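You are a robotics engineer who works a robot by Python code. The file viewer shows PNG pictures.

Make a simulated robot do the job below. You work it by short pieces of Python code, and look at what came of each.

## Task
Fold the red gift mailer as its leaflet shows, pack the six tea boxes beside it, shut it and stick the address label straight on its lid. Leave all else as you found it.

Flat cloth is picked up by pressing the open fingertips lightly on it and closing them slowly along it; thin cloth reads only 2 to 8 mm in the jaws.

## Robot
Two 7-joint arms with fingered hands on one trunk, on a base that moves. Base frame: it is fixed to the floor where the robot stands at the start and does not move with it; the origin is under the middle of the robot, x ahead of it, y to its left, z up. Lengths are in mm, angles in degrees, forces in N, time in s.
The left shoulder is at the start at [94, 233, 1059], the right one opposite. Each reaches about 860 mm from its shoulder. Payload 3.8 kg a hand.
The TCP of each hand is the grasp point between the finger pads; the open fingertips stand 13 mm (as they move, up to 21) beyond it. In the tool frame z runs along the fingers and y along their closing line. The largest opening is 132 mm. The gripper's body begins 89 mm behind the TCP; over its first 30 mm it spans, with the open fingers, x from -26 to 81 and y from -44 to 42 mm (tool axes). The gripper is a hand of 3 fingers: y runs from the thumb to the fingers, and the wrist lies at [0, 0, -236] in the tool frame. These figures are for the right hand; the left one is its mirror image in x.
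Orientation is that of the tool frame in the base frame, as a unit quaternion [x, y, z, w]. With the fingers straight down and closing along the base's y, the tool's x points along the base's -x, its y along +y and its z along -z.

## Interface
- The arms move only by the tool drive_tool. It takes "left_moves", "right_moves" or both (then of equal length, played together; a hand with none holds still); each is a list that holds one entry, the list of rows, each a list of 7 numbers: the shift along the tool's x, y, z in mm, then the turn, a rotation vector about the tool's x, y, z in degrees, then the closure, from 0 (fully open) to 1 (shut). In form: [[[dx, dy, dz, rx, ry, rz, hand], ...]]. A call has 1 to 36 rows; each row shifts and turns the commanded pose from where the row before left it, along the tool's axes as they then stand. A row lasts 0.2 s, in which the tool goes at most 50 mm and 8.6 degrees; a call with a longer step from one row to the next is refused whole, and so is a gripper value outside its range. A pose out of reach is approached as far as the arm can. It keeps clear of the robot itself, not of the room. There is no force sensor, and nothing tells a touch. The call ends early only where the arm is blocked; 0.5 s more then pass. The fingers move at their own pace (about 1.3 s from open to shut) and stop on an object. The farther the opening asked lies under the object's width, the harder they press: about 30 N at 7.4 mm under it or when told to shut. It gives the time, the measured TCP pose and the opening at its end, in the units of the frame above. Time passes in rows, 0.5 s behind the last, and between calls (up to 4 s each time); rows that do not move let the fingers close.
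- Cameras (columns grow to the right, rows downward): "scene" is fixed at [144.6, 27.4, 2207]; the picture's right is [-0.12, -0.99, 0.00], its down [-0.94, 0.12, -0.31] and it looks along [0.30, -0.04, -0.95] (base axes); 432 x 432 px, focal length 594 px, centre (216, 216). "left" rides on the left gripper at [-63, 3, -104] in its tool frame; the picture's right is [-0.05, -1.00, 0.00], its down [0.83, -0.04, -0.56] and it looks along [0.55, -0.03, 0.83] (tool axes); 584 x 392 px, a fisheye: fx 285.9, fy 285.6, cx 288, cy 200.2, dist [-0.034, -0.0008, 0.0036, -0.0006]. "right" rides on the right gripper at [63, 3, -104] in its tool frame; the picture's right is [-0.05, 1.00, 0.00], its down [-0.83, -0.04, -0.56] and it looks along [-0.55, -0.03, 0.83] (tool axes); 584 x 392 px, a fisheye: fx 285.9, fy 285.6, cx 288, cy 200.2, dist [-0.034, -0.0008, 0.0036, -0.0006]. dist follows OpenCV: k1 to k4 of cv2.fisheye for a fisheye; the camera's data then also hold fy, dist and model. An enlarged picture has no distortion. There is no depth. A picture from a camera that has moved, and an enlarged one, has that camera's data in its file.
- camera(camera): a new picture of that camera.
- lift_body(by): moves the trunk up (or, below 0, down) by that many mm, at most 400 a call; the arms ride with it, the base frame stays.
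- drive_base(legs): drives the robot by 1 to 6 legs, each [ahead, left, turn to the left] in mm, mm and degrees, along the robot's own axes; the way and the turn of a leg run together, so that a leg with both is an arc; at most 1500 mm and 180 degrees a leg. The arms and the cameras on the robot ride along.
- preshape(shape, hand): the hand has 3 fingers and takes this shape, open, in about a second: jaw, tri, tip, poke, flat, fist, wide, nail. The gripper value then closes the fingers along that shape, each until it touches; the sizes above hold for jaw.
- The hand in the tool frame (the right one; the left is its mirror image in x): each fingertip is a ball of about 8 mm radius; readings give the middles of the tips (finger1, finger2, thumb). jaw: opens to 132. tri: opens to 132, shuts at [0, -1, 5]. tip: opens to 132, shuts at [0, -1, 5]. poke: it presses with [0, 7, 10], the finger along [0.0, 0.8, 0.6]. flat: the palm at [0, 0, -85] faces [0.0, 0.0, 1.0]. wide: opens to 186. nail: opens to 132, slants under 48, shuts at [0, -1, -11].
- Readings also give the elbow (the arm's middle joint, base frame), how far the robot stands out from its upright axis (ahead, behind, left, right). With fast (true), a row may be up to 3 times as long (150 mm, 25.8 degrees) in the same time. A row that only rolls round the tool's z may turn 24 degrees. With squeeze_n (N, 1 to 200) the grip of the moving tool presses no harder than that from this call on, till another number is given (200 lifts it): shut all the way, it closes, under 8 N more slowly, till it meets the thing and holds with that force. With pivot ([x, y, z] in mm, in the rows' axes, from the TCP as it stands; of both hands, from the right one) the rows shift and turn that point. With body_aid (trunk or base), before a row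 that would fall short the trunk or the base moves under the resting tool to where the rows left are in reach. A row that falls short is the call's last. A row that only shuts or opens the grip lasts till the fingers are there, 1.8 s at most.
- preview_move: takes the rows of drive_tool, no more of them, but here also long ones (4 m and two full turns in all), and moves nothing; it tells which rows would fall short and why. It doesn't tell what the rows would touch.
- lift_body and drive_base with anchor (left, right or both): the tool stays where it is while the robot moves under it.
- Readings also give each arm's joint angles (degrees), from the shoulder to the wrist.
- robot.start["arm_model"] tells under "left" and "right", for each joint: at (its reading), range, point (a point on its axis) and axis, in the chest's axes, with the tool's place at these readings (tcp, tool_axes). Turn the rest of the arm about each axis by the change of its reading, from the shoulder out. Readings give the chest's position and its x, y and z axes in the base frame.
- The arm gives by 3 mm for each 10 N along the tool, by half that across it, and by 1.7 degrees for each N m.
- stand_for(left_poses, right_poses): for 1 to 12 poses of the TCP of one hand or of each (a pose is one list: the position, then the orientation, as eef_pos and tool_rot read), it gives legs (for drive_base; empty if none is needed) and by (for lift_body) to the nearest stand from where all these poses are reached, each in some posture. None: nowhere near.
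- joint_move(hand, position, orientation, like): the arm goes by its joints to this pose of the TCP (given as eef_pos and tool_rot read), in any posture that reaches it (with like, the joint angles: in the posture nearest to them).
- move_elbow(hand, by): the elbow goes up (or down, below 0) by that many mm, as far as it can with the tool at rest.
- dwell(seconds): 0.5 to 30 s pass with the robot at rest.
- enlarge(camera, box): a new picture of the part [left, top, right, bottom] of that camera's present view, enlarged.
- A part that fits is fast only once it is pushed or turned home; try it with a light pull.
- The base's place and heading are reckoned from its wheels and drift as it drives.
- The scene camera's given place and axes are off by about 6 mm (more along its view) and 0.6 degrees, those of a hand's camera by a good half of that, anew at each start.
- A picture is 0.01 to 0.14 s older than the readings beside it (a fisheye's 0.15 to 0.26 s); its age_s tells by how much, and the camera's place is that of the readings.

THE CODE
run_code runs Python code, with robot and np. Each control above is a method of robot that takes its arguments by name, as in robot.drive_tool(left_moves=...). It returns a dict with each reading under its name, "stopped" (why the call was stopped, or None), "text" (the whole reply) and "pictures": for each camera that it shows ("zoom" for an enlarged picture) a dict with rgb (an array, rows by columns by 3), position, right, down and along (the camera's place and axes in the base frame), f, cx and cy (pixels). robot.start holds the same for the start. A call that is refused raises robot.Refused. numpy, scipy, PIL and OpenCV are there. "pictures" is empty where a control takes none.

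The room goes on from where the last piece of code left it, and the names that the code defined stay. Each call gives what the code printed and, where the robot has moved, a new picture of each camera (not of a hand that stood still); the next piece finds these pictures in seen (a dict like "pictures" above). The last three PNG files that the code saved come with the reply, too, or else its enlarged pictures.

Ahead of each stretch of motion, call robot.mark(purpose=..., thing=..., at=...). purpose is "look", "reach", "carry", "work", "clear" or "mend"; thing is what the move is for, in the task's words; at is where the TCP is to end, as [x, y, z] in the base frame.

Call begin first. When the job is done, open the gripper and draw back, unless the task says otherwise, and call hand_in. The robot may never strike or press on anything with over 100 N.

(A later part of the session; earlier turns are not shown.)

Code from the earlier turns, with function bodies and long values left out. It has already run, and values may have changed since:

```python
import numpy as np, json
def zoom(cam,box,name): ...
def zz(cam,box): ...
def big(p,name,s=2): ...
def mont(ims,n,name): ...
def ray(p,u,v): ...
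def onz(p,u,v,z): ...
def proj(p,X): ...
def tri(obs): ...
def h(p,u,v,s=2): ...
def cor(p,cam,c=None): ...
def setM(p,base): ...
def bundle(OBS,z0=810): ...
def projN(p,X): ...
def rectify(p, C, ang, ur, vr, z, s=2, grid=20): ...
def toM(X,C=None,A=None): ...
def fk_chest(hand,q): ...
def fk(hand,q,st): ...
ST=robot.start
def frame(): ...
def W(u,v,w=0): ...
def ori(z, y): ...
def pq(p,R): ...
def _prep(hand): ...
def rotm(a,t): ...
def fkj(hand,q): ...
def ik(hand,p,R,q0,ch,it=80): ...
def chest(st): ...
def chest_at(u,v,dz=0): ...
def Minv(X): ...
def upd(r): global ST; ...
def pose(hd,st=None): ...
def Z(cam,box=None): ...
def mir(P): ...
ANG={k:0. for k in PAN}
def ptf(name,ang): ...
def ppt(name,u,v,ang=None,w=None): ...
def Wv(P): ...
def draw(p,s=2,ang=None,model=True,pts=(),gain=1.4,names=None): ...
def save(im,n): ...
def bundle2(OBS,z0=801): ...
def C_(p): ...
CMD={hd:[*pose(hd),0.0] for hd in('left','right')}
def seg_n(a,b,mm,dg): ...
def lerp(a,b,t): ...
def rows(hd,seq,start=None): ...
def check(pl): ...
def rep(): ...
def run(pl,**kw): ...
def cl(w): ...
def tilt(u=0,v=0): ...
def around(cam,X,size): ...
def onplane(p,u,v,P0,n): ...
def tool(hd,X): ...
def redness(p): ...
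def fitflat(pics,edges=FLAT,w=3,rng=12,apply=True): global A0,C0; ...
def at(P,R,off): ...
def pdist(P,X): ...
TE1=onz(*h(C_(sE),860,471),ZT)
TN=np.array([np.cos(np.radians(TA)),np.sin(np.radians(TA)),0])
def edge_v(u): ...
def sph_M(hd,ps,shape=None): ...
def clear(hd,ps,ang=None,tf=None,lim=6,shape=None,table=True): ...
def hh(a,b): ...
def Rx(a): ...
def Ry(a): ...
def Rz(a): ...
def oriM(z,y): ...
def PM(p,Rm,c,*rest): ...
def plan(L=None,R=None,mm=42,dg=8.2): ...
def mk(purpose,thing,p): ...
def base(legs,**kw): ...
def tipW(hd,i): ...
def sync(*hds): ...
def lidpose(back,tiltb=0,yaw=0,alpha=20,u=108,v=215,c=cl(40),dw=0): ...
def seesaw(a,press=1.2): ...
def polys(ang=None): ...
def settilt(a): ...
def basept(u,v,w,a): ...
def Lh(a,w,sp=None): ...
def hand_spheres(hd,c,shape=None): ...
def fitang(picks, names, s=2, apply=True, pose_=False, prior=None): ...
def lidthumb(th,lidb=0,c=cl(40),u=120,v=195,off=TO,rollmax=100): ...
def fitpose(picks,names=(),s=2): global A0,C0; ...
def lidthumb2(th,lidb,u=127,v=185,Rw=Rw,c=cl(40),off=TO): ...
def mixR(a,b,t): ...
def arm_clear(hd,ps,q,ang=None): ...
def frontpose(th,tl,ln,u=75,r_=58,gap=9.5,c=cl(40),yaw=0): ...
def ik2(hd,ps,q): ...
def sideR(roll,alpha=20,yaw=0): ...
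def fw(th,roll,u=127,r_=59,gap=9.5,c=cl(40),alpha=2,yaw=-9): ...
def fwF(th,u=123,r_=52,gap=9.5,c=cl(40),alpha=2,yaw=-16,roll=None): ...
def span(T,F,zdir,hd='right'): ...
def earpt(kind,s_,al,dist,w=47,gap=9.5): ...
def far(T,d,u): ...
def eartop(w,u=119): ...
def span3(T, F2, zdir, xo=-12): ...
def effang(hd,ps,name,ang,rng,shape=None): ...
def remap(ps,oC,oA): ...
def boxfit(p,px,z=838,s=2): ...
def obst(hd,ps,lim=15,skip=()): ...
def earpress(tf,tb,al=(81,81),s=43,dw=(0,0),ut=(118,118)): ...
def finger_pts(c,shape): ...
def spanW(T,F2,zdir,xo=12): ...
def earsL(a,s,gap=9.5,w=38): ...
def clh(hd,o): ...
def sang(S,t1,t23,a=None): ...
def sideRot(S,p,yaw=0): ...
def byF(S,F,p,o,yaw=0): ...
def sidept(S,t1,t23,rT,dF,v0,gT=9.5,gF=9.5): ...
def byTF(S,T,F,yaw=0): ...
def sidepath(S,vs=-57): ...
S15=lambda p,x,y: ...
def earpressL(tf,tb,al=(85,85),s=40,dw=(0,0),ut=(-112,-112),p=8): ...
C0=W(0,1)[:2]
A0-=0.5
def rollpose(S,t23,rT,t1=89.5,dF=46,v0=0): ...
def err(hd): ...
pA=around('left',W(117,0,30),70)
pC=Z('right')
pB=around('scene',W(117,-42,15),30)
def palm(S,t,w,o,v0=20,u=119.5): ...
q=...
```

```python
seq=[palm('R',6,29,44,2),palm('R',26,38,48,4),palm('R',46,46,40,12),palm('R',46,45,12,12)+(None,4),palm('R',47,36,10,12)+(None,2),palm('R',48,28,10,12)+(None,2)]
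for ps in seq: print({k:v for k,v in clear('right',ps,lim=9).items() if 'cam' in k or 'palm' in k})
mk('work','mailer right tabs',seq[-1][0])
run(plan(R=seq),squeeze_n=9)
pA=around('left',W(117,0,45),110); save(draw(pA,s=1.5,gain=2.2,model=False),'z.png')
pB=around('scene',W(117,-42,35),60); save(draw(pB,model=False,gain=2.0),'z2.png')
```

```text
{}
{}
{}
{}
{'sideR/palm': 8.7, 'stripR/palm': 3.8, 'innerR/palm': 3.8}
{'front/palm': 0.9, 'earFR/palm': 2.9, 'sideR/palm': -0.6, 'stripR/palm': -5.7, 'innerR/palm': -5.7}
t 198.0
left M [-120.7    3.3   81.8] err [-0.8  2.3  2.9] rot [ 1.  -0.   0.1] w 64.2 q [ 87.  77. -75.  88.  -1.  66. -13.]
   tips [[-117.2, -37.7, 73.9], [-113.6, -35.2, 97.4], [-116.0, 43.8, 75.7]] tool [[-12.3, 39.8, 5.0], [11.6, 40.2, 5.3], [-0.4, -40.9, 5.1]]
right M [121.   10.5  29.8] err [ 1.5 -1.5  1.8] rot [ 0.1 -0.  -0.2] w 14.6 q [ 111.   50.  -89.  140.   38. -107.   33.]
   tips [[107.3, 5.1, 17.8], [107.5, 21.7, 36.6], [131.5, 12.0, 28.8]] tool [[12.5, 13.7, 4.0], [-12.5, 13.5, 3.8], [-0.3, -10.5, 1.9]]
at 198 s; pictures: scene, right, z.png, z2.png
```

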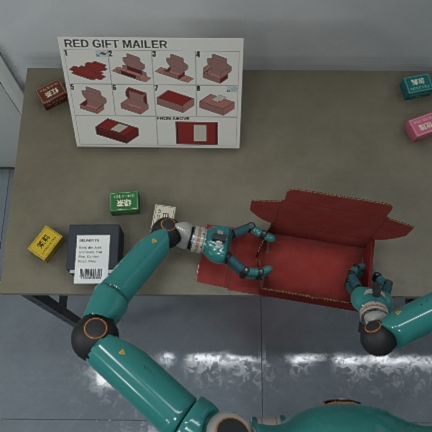

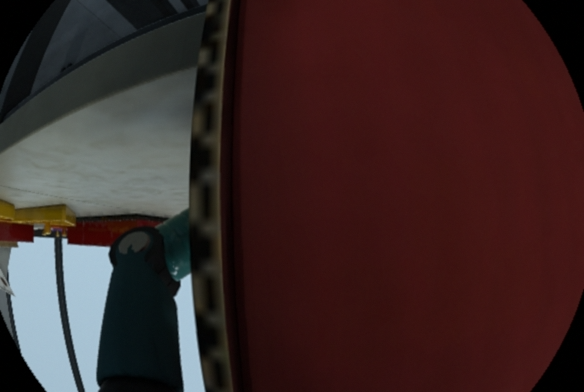

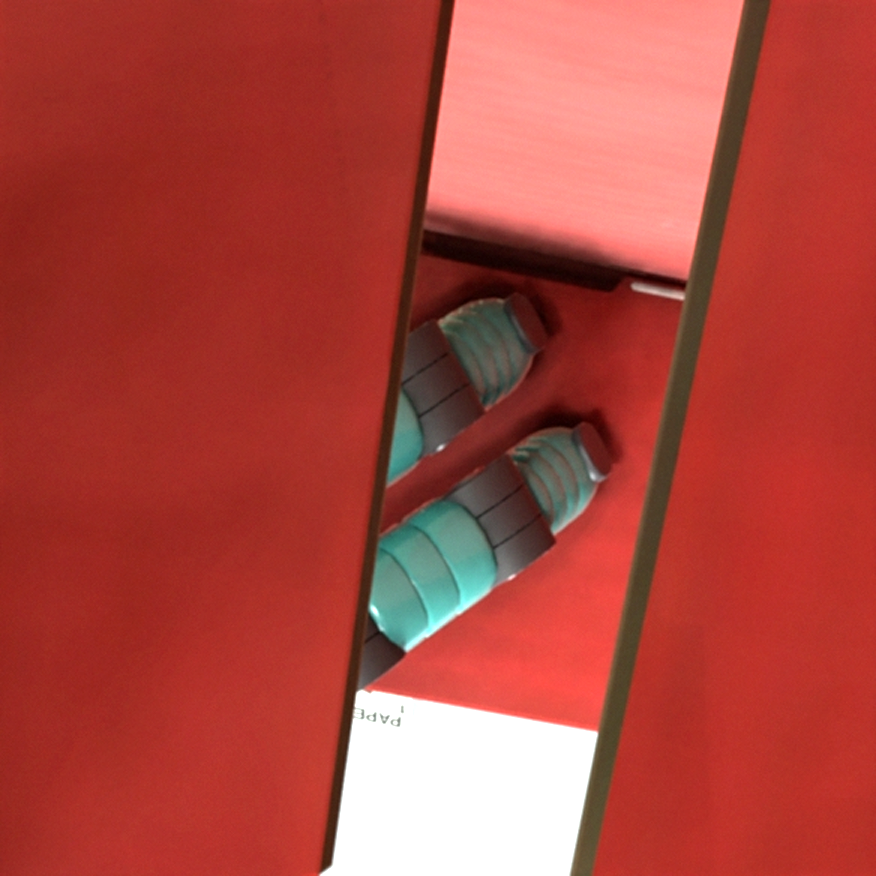

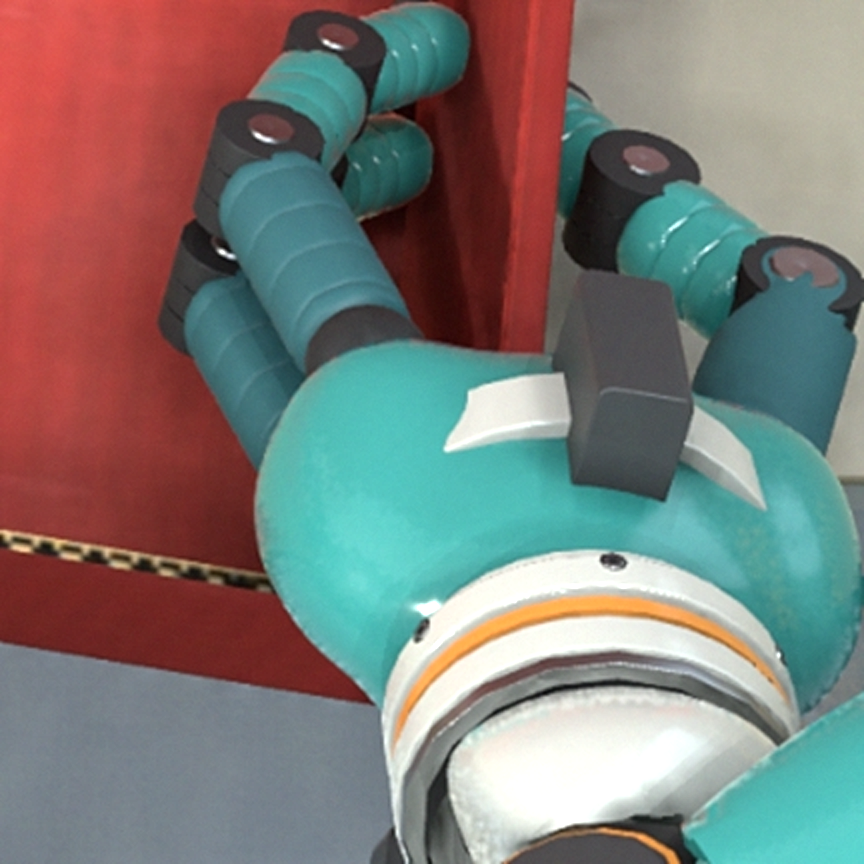

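```python
pl=plan(R=[palm('R',52,26,10,13),palm('R',55,24,10,14)]); check(pl)
run(pl)
pA=around('left',W(117,0,45),110); save(draw(pA,s=1.5,gain=2.2,model=False),'z.png')
pB=around('scene',W(117,-42,35),60); save(draw(pB,model=False,gain=2.0),'z2.png')
```

```text
right 2 rows; ik err 0.0 margin 4 q [ 127.   44. -111.  140.   36. -102.   51.] elbow [321. -22. 314.]
every row is in reach
right fingertips at the last pose, as now bent (base frame): [[420.0, -353.0, 812.0], [433.0, -358.0, 832.0], [419.0, -377.0, 823.0]]
t 198.9
left M [-120.2    1.1   83. ] err [-0.2  0.1  4.1] rot [ 1.  -0.3 -0. ] w 63.4 q [ 87.  77. -75.  88.  -1.  66. -13.]
   tips [[-115.5, -39.6, 75.3], [-113.2, -37.4, 98.6], [-116.3, 41.4, 78.2]] tool [[-11.9, 39.5, 6.2], [11.6, 40.2, 5.3], [0.7, -40.6, 4.0]]
right M [120.7  12.6  31.2] err [ 1.2 -1.4  7.2] rot [-3.6  0.6  0.2] w 12.0 q [ 114.   49.  -94.  141.   35. -107.   37.]
   tips [[107.8, 8.7, 20.0], [107.2, 23.3, 38.7], [131.2, 14.3, 30.1]] tool [[11.2, 12.8, 4.1], [-12.5, 13.5, 3.8], [-0.3, -10.5, 1.9]]
at 200 s; pictures: scene, right, z.png, z2.png
```

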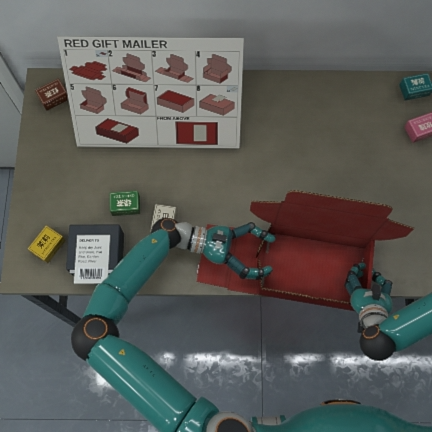

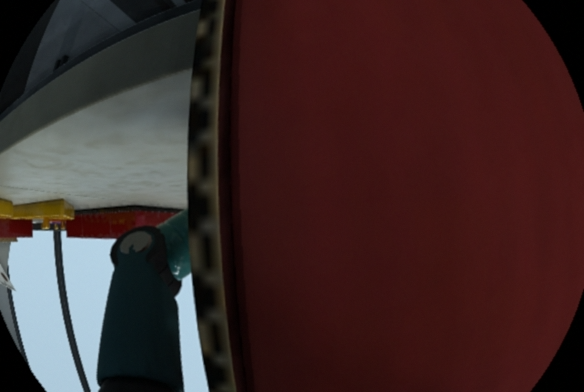

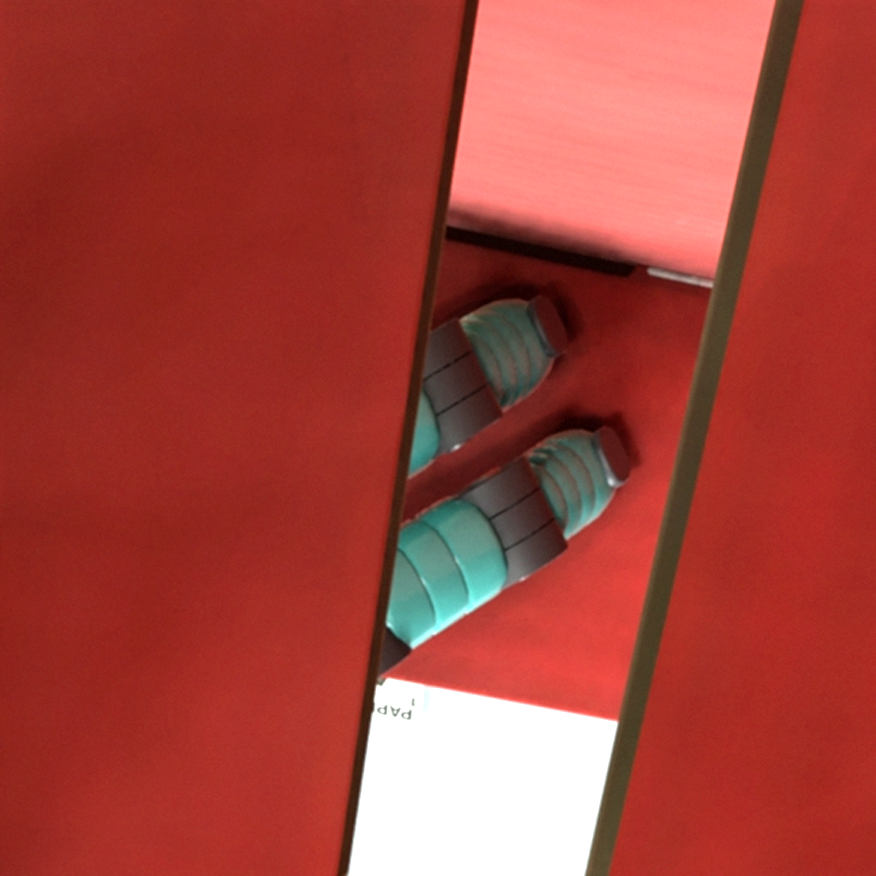

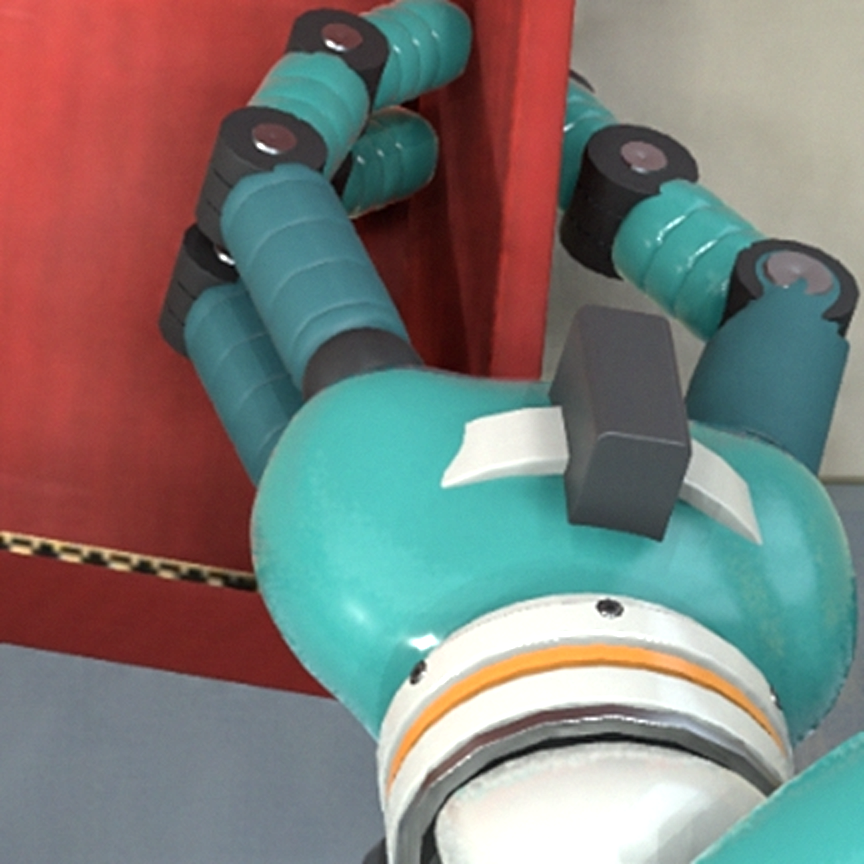

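```python
pA0=around('left',W(117,20,6),30); save(draw(pA0,s=1.5,gain=2.4,model=False),'z0.png')
run(plan(R=[palm('R',57.5,20,10,14)+(None,2)]))
upd(robot.dwell(seconds=1.0)); rep()
pA=around('left',W(117,20,6),30); save(draw(pA,s=1.5,gain=2.4,model=False),'z.png')
pB=around('scene',W(117,25,35),50); save(draw(pB,model=False,gain=2.0),'z2.png')
```

```text
t 200.6
left M [-119.9    0.7   84. ] err [ 0.  -0.4  5.1] rot [ 1.3 -0.4  0.1] w 62.7 q [ 86.  77. -75.  88.  -1.  66. -13.]
   tips [[-116.7, -40.3, 76.0], [-112.9, -37.9, 99.5], [-116.7, 39.9, 78.8]] tool [[-12.3, 39.7, 4.7], [11.6, 40.2, 5.3], [0.0, -39.6, 3.5]]
right M [119.1  11.   31.5] err [-0.4 -3.  11.5] rot [-5.   1.   0.1] w 11.2 q [ 116.   48.  -98.  141.   34. -106.   40.]
   tips [[107.2, 7.3, 19.8], [107.0, 21.3, 38.6], [130.0, 14.2, 29.0]] tool [[11.7, 11.6, 4.3], [-11.7, 12.2, 3.9], [-0.1, -11.0, 3.9]]
left M [-120.1    0.3   84.1] err [-0.2 -0.8  5.2] rot [ 1.2 -0.4 -0.1] w 63.6 q [ 86.  77. -75.  88.  -1.  66. -13.]
   tips [[-115.4, -40.8, 76.0], [-113.2, -38.3, 99.6], [-116.2, 41.4, 78.8]] tool [[-12.2, 39.8, 6.3], [11.6, 40.2, 5.3], [0.2, -41.4, 4.1]]
right M [118.6  11.   31.6] err [-0.9 -3.  11.6] rot [-5.1  1.1  0.4] w 11.1 q [ 116.   49.  -98.  141.   34. -106.   40.]
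   tips [[105.4, 7.2, 19.5], [106.8, 22.6, 38.9], [131.3, 13.2, 29.3]] tool [[12.1, 13.0, 4.6], [-12.7, 11.9, 4.9], [0.3, -12.7, 2.9]]
at 202 s; pictures: scene, z0.png, z.png, z2.png
```

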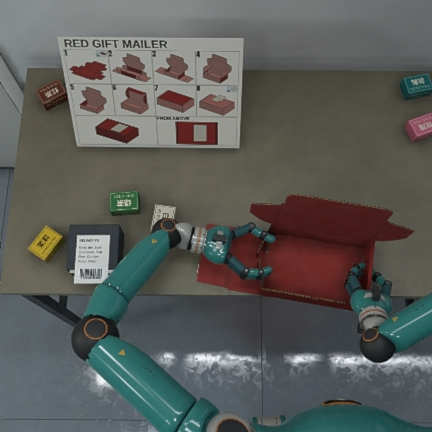

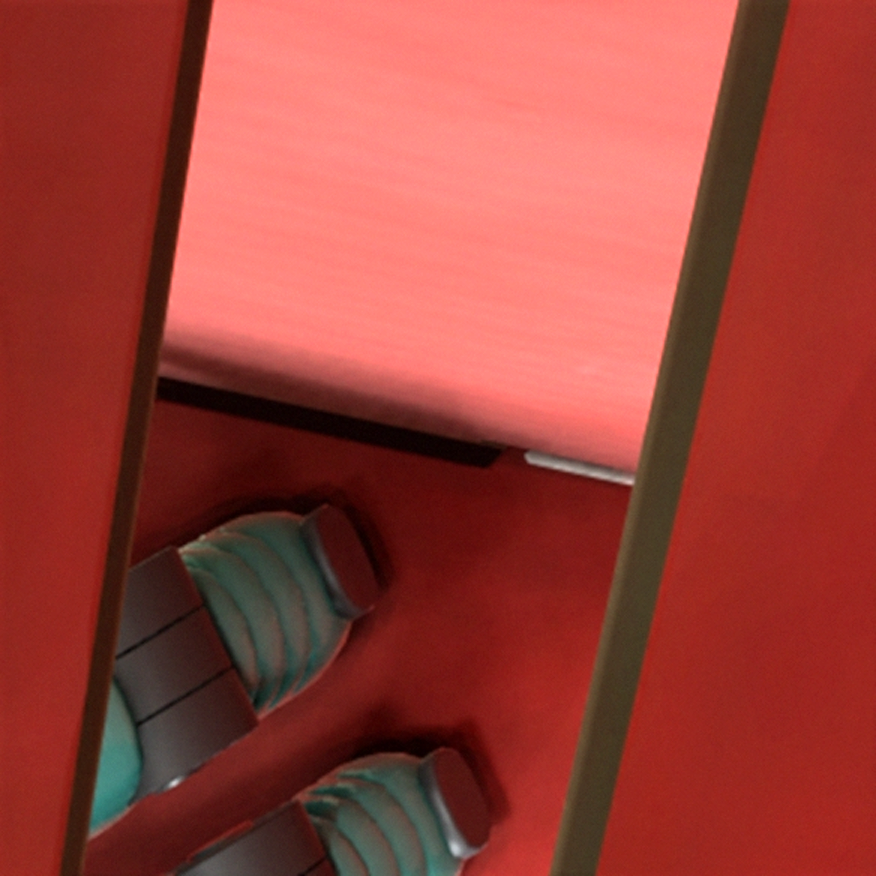

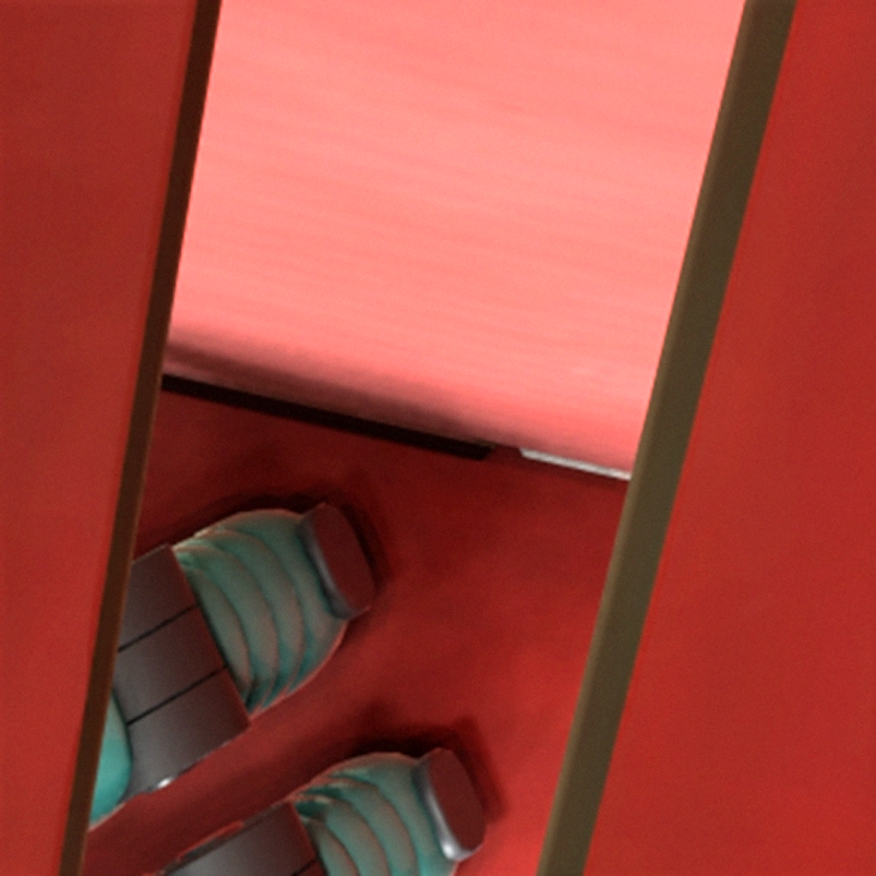

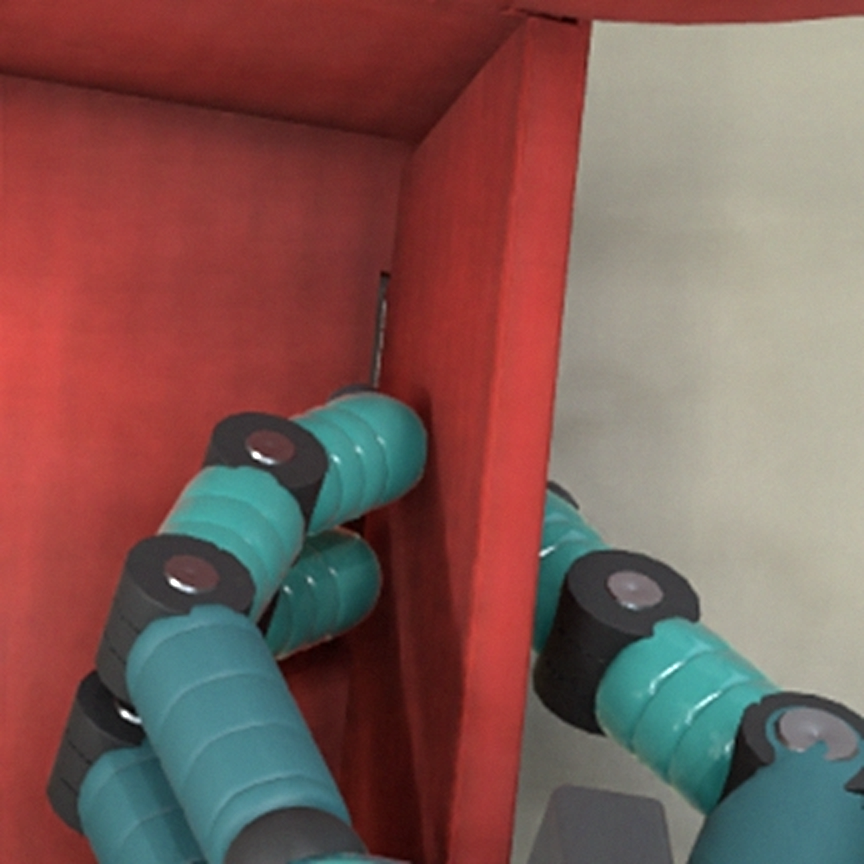

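```python
run(plan(R=[(None,None,cl(16),None,2),(None,None,cl(26),None,2)]))
upd(robot.dwell(seconds=2.0)); rep()
pA=around('left',W(117,20,6),30); save(draw(pA,s=1.5,gain=2.4,model=False),'z.png')
pB=around('scene',W(117,25,35),50); save(draw(pB,model=False,gain=2.0),'z2.png')
```

```text
t 203.4
left M [-120.4    0.4   84.1] err [-0.4 -0.6  5.2] rot [ 1.2 -0.4 -0.1] w 64.5 q [ 86.  77. -75.  88.  -1.  66. -13.]
   tips [[-115.7, -40.6, 76.0], [-113.5, -38.2, 99.6], [-116.5, 40.8, 76.8]] tool [[-12.2, 39.8, 6.3], [11.6, 40.2, 5.3], [-1.8, -40.9, 4.3]]
right M [117.8  11.1  33.1] err [-1.7 -2.9 13.1] rot [-4.8  1.2  0.6] w 27.1 q [ 116.   49.  -98.  141.   34. -106.   40.]
   tips [[96.8, 7.0, 21.0], [97.8, 21.8, 39.1], [139.6, 14.0, 29.6]] tool [[12.3, 20.8, 4.5], [-11.0, 20.0, 5.3], [0.8, -21.9, 4.0]]
left M [-120.3    0.5   84.1] err [-0.4 -0.5  5.2] rot [ 1.2 -0.4 -0.1] w 64.0 q [ 86.  77. -75.  88.  -1.  66. -13.]
   tips [[-117.6, -39.7, 75.9], [-113.4, -38.0, 99.6], [-116.1, 41.6, 78.8]] tool [[-12.5, 39.0, 4.3], [11.6, 40.2, 5.3], [0.2, -41.4, 4.3]]
right M [117.8  10.9  33.2] err [-1.7 -3.1 13.2] rot [-4.8  1.2  0.3] w 27.2 q [ 116.   48.  -98.  141.   34. -106.   40.]
   tips [[96.7, 6.9, 21.1], [97.8, 21.7, 39.2], [139.6, 13.7, 29.7]] tool [[12.3, 20.8, 4.5], [-11.0, 20.0, 5.3], [0.8, -21.9, 4.0]]
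at 205 s; pictures: scene, right, z.png, z2.png
```

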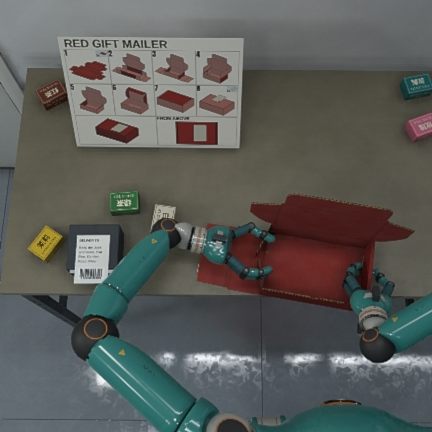

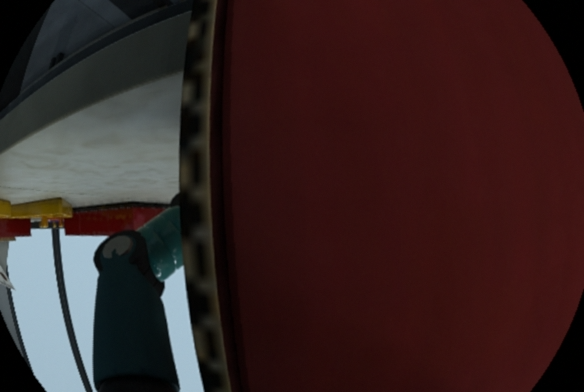

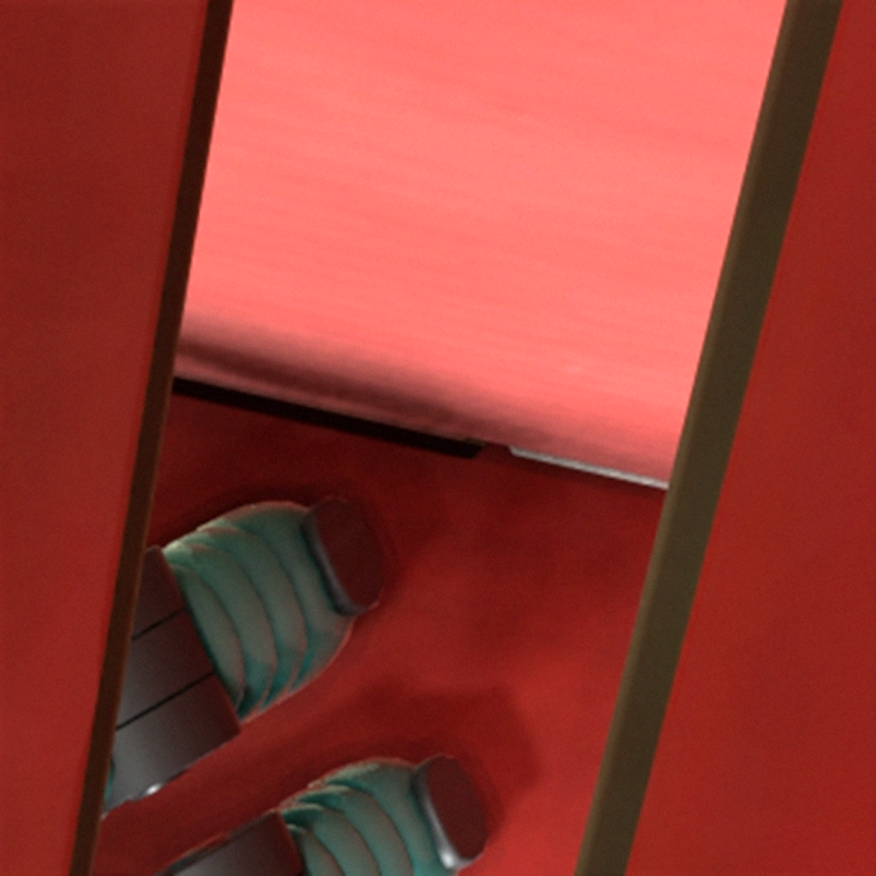

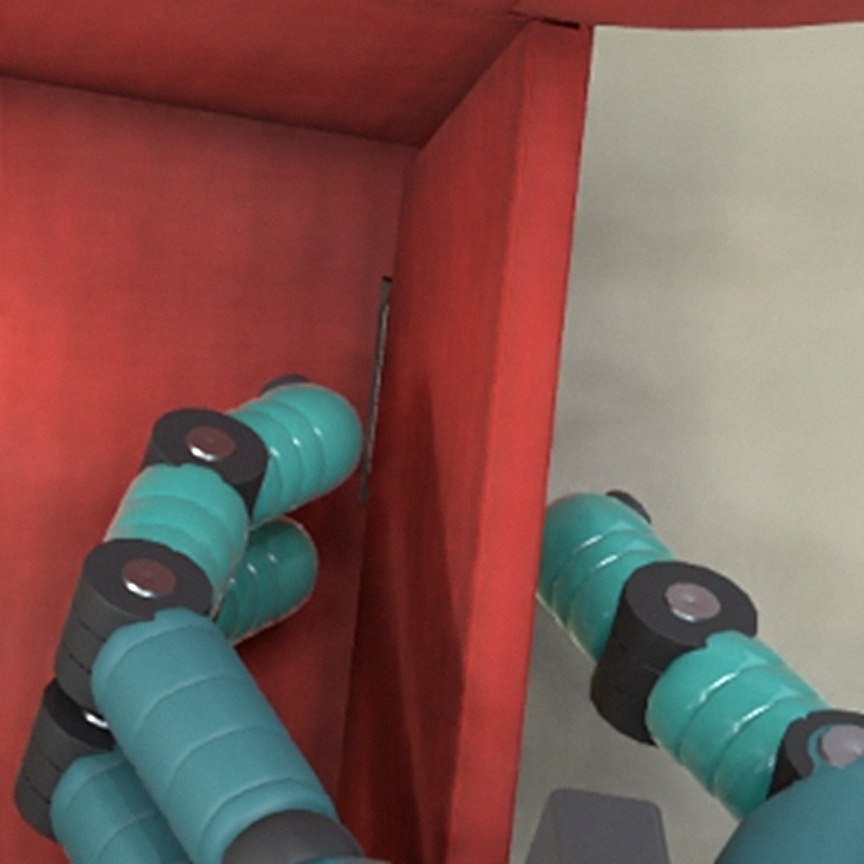

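```python
run(plan(R=[palm('R',47,34,26,12)+(None,3),palm('R',40,38,26,12)]))
upd(robot.dwell(seconds=1.0)); rep()
pA=around('left',W(117,20,6),30); save(draw(pA,s=1.5,gain=2.4,model=False),'z.png')
pB=around('scene',W(117,25,35),50); save(draw(pB,model=False,gain=2.0),'z2.png')
```

```text
t 206.7
left M [-120.2    3.    81.3] err [-0.2  1.9  2.4] rot [ 0.8 -0.3  0. ] w 64.6 q [ 87.  78. -75.  89.  -1.  66. -12.]
   tips [[-116.8, -38.4, 74.2], [-113.2, -35.5, 97.1], [-116.1, 44.0, 75.7]] tool [[-11.8, 40.2, 4.9], [11.6, 40.2, 5.3], [0.2, -41.4, 4.3]]
right M [120.5  11.5  38.9] err [ 1.  -0.5  0.9] rot [-0.1  0.1 -0. ] w 27.2 q [120.  55. -90. 138.  52. -96.  32.]
   tips [[99.7, 4.9, 27.6], [100.5, 23.3, 41.9], [142.4, 13.4, 35.3]] tool [[12.3, 20.8, 4.5], [-11.0, 20.0, 5.3], [0.8, -21.9, 4.0]]
left M [-120.2    3.2   81.1] err [-0.2  2.1  2.2] rot [ 0.8 -0.5 -0.1] w 63.4 q [ 87.  78. -75.  89.  -1.  66. -12.]
   tips [[-116.8, -38.2, 74.0], [-113.3, -35.3, 96.9], [-115.9, 44.2, 75.5]] tool [[-11.8, 40.2, 4.9], [11.6, 40.2, 5.3], [0.2, -41.4, 4.3]]
right M [119.8  12.1  38.9] err [0.3 0.1 0.9] rot [-0.2  0.2 -0.2] w 27.2 q [120.  55. -90. 138.  52. -96.  32.]
   tips [[98.9, 5.6, 27.6], [99.9, 24.0, 41.9], [141.7, 14.0, 35.2]] tool [[12.3, 20.8, 4.5], [-11.0, 20.0, 5.3], [0.8, -21.9, 4.0]]
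at 208 s; pictures: scene, right, z.png, z2.png
```

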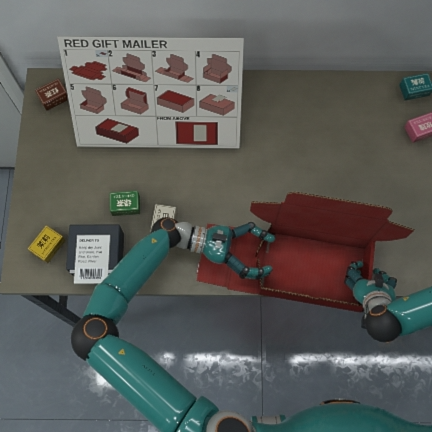

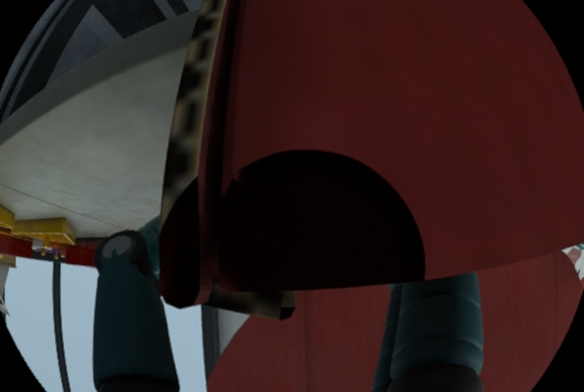

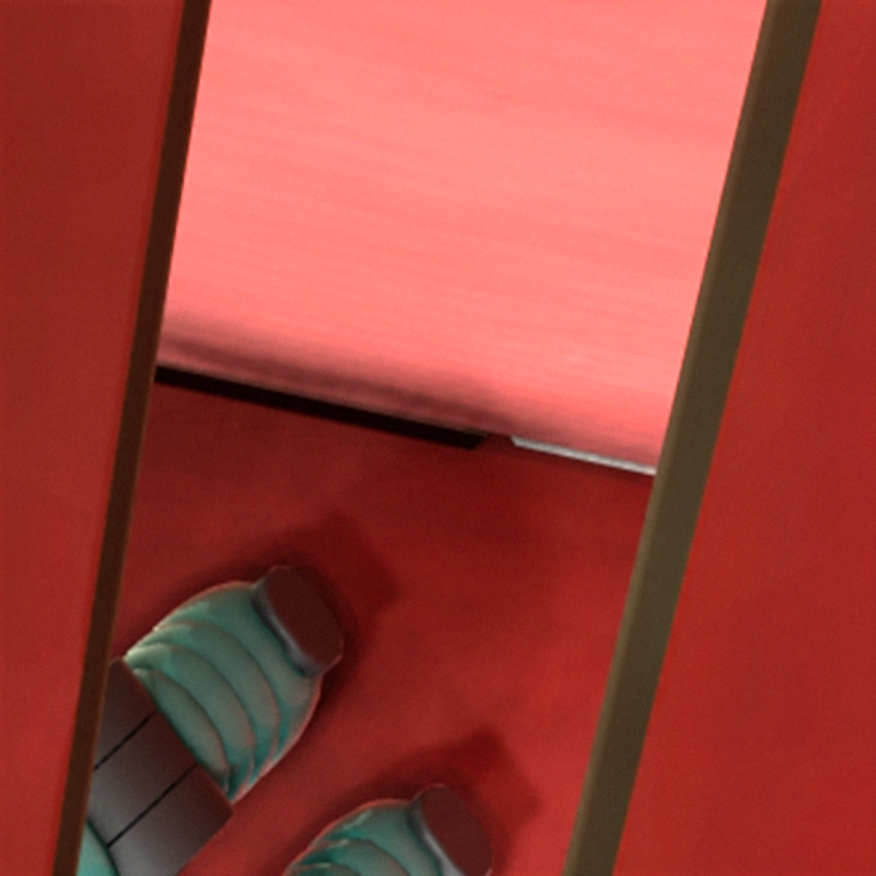

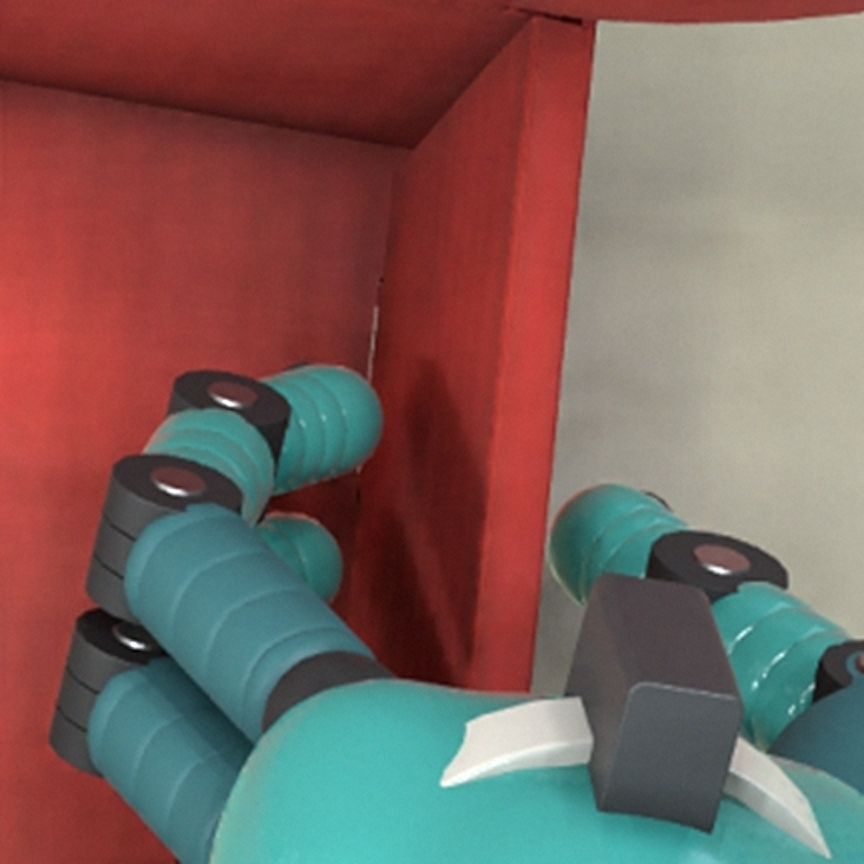

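```python
ANG.update(sideR=89.5,stripR=80,innerR=99,front=89,back=89,earFR=90,earBR=90)
P={c:Z(c) for c in ['scene','left']}
pB=Z('scene',(190,170,430,330)); save(draw(pB),'z2.png'); save(draw(P['left']),'s_left.png')
oldC,oldA=C0.copy(),A0
TR=np.array([TN[1],-TN[0]])
def tgt(inside,shift,rel):
    d=(np.append(oldC,0)-TE1)@TN; return oldC+TN[:2]*(inside-d)+TR*shift,-7.17+rel
for opt in [(58,0,7),(58,30,7),(58,50,7),(66,40,9)]:
    C0,A0=tgt(*opt); q=ST['left_joint angles']; out=[]
    for ps in [byF('L',(-300,-57,-17),0,66,14),rollpose('L',55,46),rollpose('L',131,41),rollpose('L',180,27),palm('L',46,40,12,12),palm('L',57,20,12,14)]:
        q,e,m,pts=ik('left',ps[0],ps[1],q,chest(ST),it=120); out.append((round(e,1),round(m),int(q[3])))
    print(opt,C0.round(),[round(edge_v(u)) for u in(-260,-120,120)],out,q.round())
C0,A0=oldC.copy(),oldA
```

```text
(58, 0, 7) [ 438. -247.] [-27, -44, -73] [(np.float64(0.0), 41, 93), (np.float64(0.0), 23, 120), (np.float64(0.0), 7, 118), (np.float64(0.0), 3, 117), (np.float64(98.5), 0, 124), (np.float64(134.6), 0, 126)] [ -66.  147.   97.  127. -132.   81.  172.]
(58, 30, 7) [ 434. -277.] [-27, -44, -73] [(np.float64(0.0), 45, 98), (np.float64(0.0), 22, 122), (np.float64(0.0), 5, 117), (np.float64(0.0), 2, 115), (np.float64(523.2), 0, 144), (np.float64(526.9), 0, 144)] [-66. -23. 147. 144.  33.  77.  47.]
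(58, 50, 7) [ 432. -297.] [-27, -44, -73] [(np.float64(0.0), 42, 101), (np.float64(0.0), 21, 122), (np.float64(0.0), 6, 116), (np.float64(0.0), 1, 113), (np.float64(0.3), 5, 138), (np.float64(0.0), 5, 139)] [ 136.   37. -120.  139.   38.  -97.   60.]
(66, 40, 9) [ 441. -288.] [-26, -48, -86] [(np.float64(0.0), 42, 102), (np.float64(0.0), 21, 123), (np.float64(0.0), 4, 116), (np.float64(0.0), 0, 113), (np.float64(0.1), 5, 138), (np.float64(0.0), 5, 138)] [ 135.   39. -119.  139.   38.  -99.   58.]
at 208 s; pictures: z2.png, s_left.png
```

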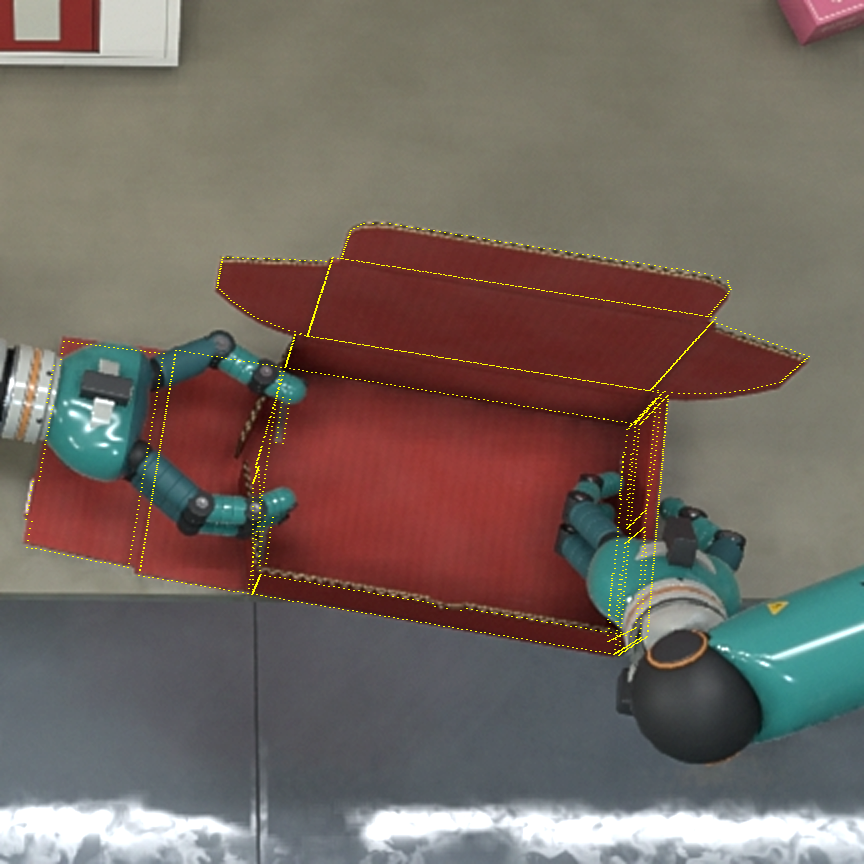

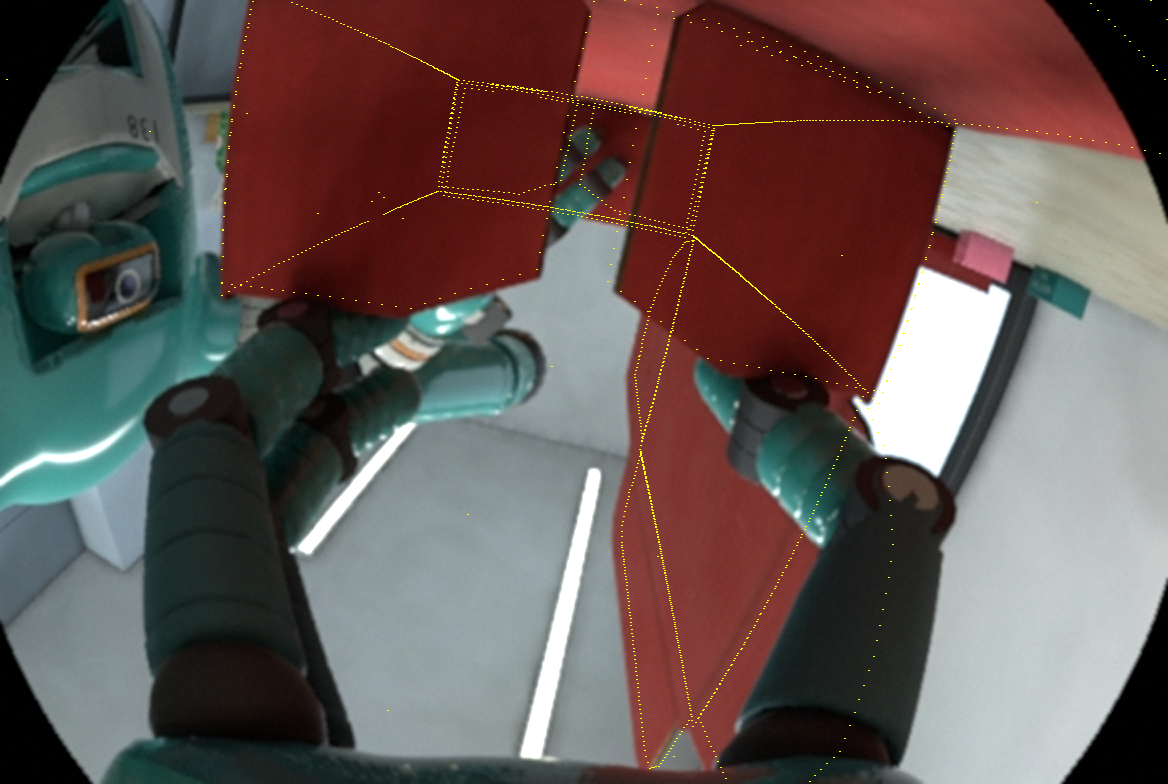

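```python
C0,A0=tgt(60,35,7.5); newC,newA=C0.copy(),A0; ANG.update(front=83,back=83)
q=np.array([10,23,24,103,116,-81,-87.])
hookL0=byF('L',(-302,-66,-17),0,66,14)
above=(hookL0[0]+frame()@[-8,-14,130],hookL0[1],hookL0[2])
for ps in [above,hookL0,byF('L',(-264,-57,-17),0,66,14),rollpose('L',55,46),rollpose('L',131,41),rollpose('L',180,27),palm('L',26,38,48,4),palm('L',46,40,12,12),palm('L',57,20,12,14)]:
    q,e,m,pts=ik('left',ps[0],ps[1],q,chest(ST),it=120); print(round(e,1),round(m),q.round())
    if ps is above: qA=q.copy()
C0,A0=oldC.copy(),oldA
R0=CMD['left'][1]; off=(W(-215,-50,170),R0,clh('left',66))
q0=np.array(ST['left_joint angles'],float); q0,e,m,_=ik('left',off[0],off[1],q0,chest(ST)); print('from',q0.round(),'to',qA.round())
pc,Rc=chest(ST)
for k in np.linspace(0,1,11):
    qq=q0+k*(qA-q0); pp,RR,pts,J=fkj('left',qq); ps=(Rc@pp+pc,Rc@RR,clh('left',66))
    print(round(k,1),Minv(ps[0]).round(),(frame().T@ps[1])[:,2].round(2),clear('left',ps,lim=40),obst('left',ps,40))
```

```text
0.0 26 [  8.  31.  39. 118. 127. -82. -67.]
0.0 29 [ 10.  26.  28. 100. 120. -86. -88.]
0.0 34 [ 11.  24.  24. 103. 117. -81. -86.]
0.0 23 [ 52.  53.  -4. 121.  97. -74. -31.]
0.0 27 [ 97.  61. -52. 117.  91. -88.  -6.]
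0.0 28 [109.  61. -70. 115.  93. -87.  -4.]
0.0 12 [120.  60. -85. 132.  68. -87.  19.]
0.0 3 [ 127.   53. -101.  141.   46.  -94.   39.]
0.0 3 [ 129.   43. -115.  141.   33. -102.   53.]
from [ 88.  95. -71.  92.   3.  80.  -7.] to [  8.  31.  39. 118. 127. -82. -67.]
0.0 [-215.  -50.  170.] [ 0.99 -0.01 -0.14] {} {}
0.1 [-174.   17.  206.] [0.98 0.2  0.1 ] {'flapL/thtip': 34.0, 'flapL/thl0': 33.1, 'flapL/thl1': 38.0} {}
0.2 [-164.   75.  232.] [0.86 0.42 0.29] {'flapL/thtip': 20.7, 'flapL/thl0': 20.0, 'flapL/thl1': 23.4} {}
0.3 [-179.  123.  234.] [0.68 0.63 0.36] {'lid/f1tip': 30.4, 'lid/f1l0': 33.8, 'tuck/f1tip': 32.8, 'tuck/f1l0': 36.8, 'flapL/f1tip': 24.2, 'flapL/f1l0': 25.3, 'flapL/f1l1': 35.0} {}
0.4 [-206.  152.  207.] [0.52 0.8  0.3 ] {'flapL/f1tip': 28.7, 'flapL/f1l0': 16.3, 'flapL/f1l1': 13.7, 'flapL/f1l2': 25.0, 'flapL/f2l0': 38.7, 'flapL/f2l1': 36.4} {}
0.5 [-228.  157.  161.] [0.42 0.89 0.14] {'flapL/f1tip': 37.6, 'flapL/f1l0': 21.7, 'flapL/f1l1': 19.7, 'flapL/f1l2': 34.7, 'flapL/f2l1': 39.2} {}
0.6 [-239.  135.  110.] [ 0.43  0.9  -0.02] {'flapL/f1tip': 37.2, 'flapL/f1l0': 32.0, 'flapL/f1l1': 33.1} {}
0.7 [-240.   87.   72.] [ 0.52  0.84 -0.13] {'innerL/thtip': 24.9, 'innerL/thl0': 15.9, 'innerL/thl1': 11.2, 'innerL/thl2': 18.2, 'table/thtip': 23.2, 'table/thl0': 18.4, 'table/thl1': 13.7, 'table/thl2': 20.6, 'table/palm': 39.9} {'white/block': np.float64(30.3)}
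0.8 [-238.   19.   55.] [ 0.65  0.74 -0.15] {'sideL/thtip': 36.2, 'sideL/thl0': 39.0, 'stripL/thtip': 28.6, 'stripL/thl0': 31.3, 'innerL/thtip': 2.7, 'innerL/thl0': -1.9, 'innerL/thl1': -6.2, 'innerL/thl2': 1.5, 'innerL/palm': 33.7, 'table/thtip': 5.2, 'table/thl0': 0.6, 'table/thl1': -3.7, 'table/thl2': 3.5, 'table/palm': 24.5, 'table/block': 38.6, 'table/wrist': 33.2} {}
0.9 [-240.  -65.   58.] [ 0.77  0.63 -0.09] {'sideL/thtip': 34.3, 'sideL/thl0': 37.3, 'stripL/thtip': 26.8, 'stripL/thl0': 29.7, 'innerL/thtip': 4.9, 'innerL/thl0': 0.1, 'innerL/thl1': 0.9, 'innerL/thl2': 21.5, 'table/thtip': 7.4, 'table/thl0': 1.5, 'table/thl1': -4.6, 'table/thl2': 2.1, 'table/palm': 25.4, 'table/block': 30.5} {}
1.0 [-245. -163.   72.] [0.86 0.51 0.  ] {} {}
at 208 s; pictures: none, as the robot has not moved
```

```python
pc,Rc=chest(ST)
def jpath(hd,qa,qb,c,n=21):
    out=[]
    for k in np.linspace(0,1,n):
        pp,RR,pts,J=fkj(hd,qa+k*(qb-qa)); out.append((Rc@pp+pc,Rc@RR,c))
    return out
def minclear(hd,path):
    m=99
    for ps in path:
        d={**clear(hd,ps,lim=80),**obst(hd,ps,80)}
        if d: m=min(m,min(d.values()))
    return m
qc=np.array(ST['left_joint angles'],float); res=[]
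for p1,yaw1 in [((-215,-50,170),0),((-260,-60,170),20),((-280,-40,170),40),((-280,0,180),55),((-300,20,190),65)]:
    R1=frame()@Rz(yaw1)@frame().T@R0
    q0=qc.copy()
    for k in np.linspace(0,1,6)[1:]: q0,e,m,_=ik('left',CMD['left'][0]+k*(W(*p1)-CMD['left'][0]),mixR(R0,R1,k),q0,chest(ST),it=30)
    for dz,dv,yaw2 in [(170,0,14),(220,0,14),(200,20,30),(200,50,45),(240,60,50)]:
        C0,A0=newC.copy(),newA
        ps2=byF('L',(-310,-66+dv,-17+dz),0,66,yaw2); C0,A0=oldC.copy(),oldA
        q1,e1,m1,_=ik('left',ps2[0],ps2[1],np.array([30,40,15,110,130,-70,-60.]),chest(ST),it=80)
        pa=jpath('left',q0,q1,clh('left',66),13); X=np.array([a[0] for a in pa]); L=np.linalg.norm(np.diff(X,axis=0),axis=1).sum()
        tot=L+np.linalg.norm(W(*p1)-CMD['left'][0])+np.linalg.norm(ps2[0]-hookL0[0])
        res.append((round(tot),round(L),minclear('left',pa),p1,yaw1,dz,dv,yaw2,q0.round().tolist(),q1.round().tolist(),round(e+e1,1)))
for r_ in sorted(res,key=lambda r:r[0]):
    if r_[2]>30: print(r_)
```

```text
(728, 303, 41.0, (-260, -60, 170), 20, 240, 60, 50, [77.0, 111.0, -70.0, 103.0, 16.0, 66.0, -16.0], [-10.0, 54.0, 41.0, 144.0, 94.0, -20.0, -22.0], np.float64(0.0))
(741, 353, 38.9, (-215, -50, 170), 0, 240, 60, 50, [87.0, 95.0, -70.0, 92.0, 2.0, 80.0, -7.0], [-10.0, 54.0, 41.0, 144.0, 94.0, -20.0, -22.0], np.float64(0.0))
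(741, 305, 49.7, (-280, -40, 170), 40, 240, 60, 50, [72.0, 120.0, -71.0, 115.0, 34.0, 49.0, -29.0], [-10.0, 54.0, 41.0, 144.0, 94.0, -20.0, -22.0], np.float64(0.0))
(774, 338, 45.0, (-280, 0, 180), 55, 240, 60, 50, [73.0, 121.0, -69.0, 123.0, 56.0, 30.0, -44.0], [-10.0, 54.0, 41.0, 144.0, 94.0, -20.0, -22.0], np.float64(0.0))
(843, 384, 39.3, (-300, 20, 190), 65, 240, 60, 50, [76.0, 121.0, -69.0, 126.0, 78.0, 23.0, -63.0], [-10.0, 54.0, 41.0, 144.0, 94.0, -20.0, -22.0], np.float64(0.0))
(983, 622, 35.2, (-215, -50, 170), 0, 220, 0, 14, [87.0, 95.0, -70.0, 92.0, 2.0, 80.0, -7.0], [14.0, 39.0, 46.0, 123.0, 130.0, -78.0, -51.0], np.float64(0.0))
at 208 s; pictures: none, as the robot has not moved
```

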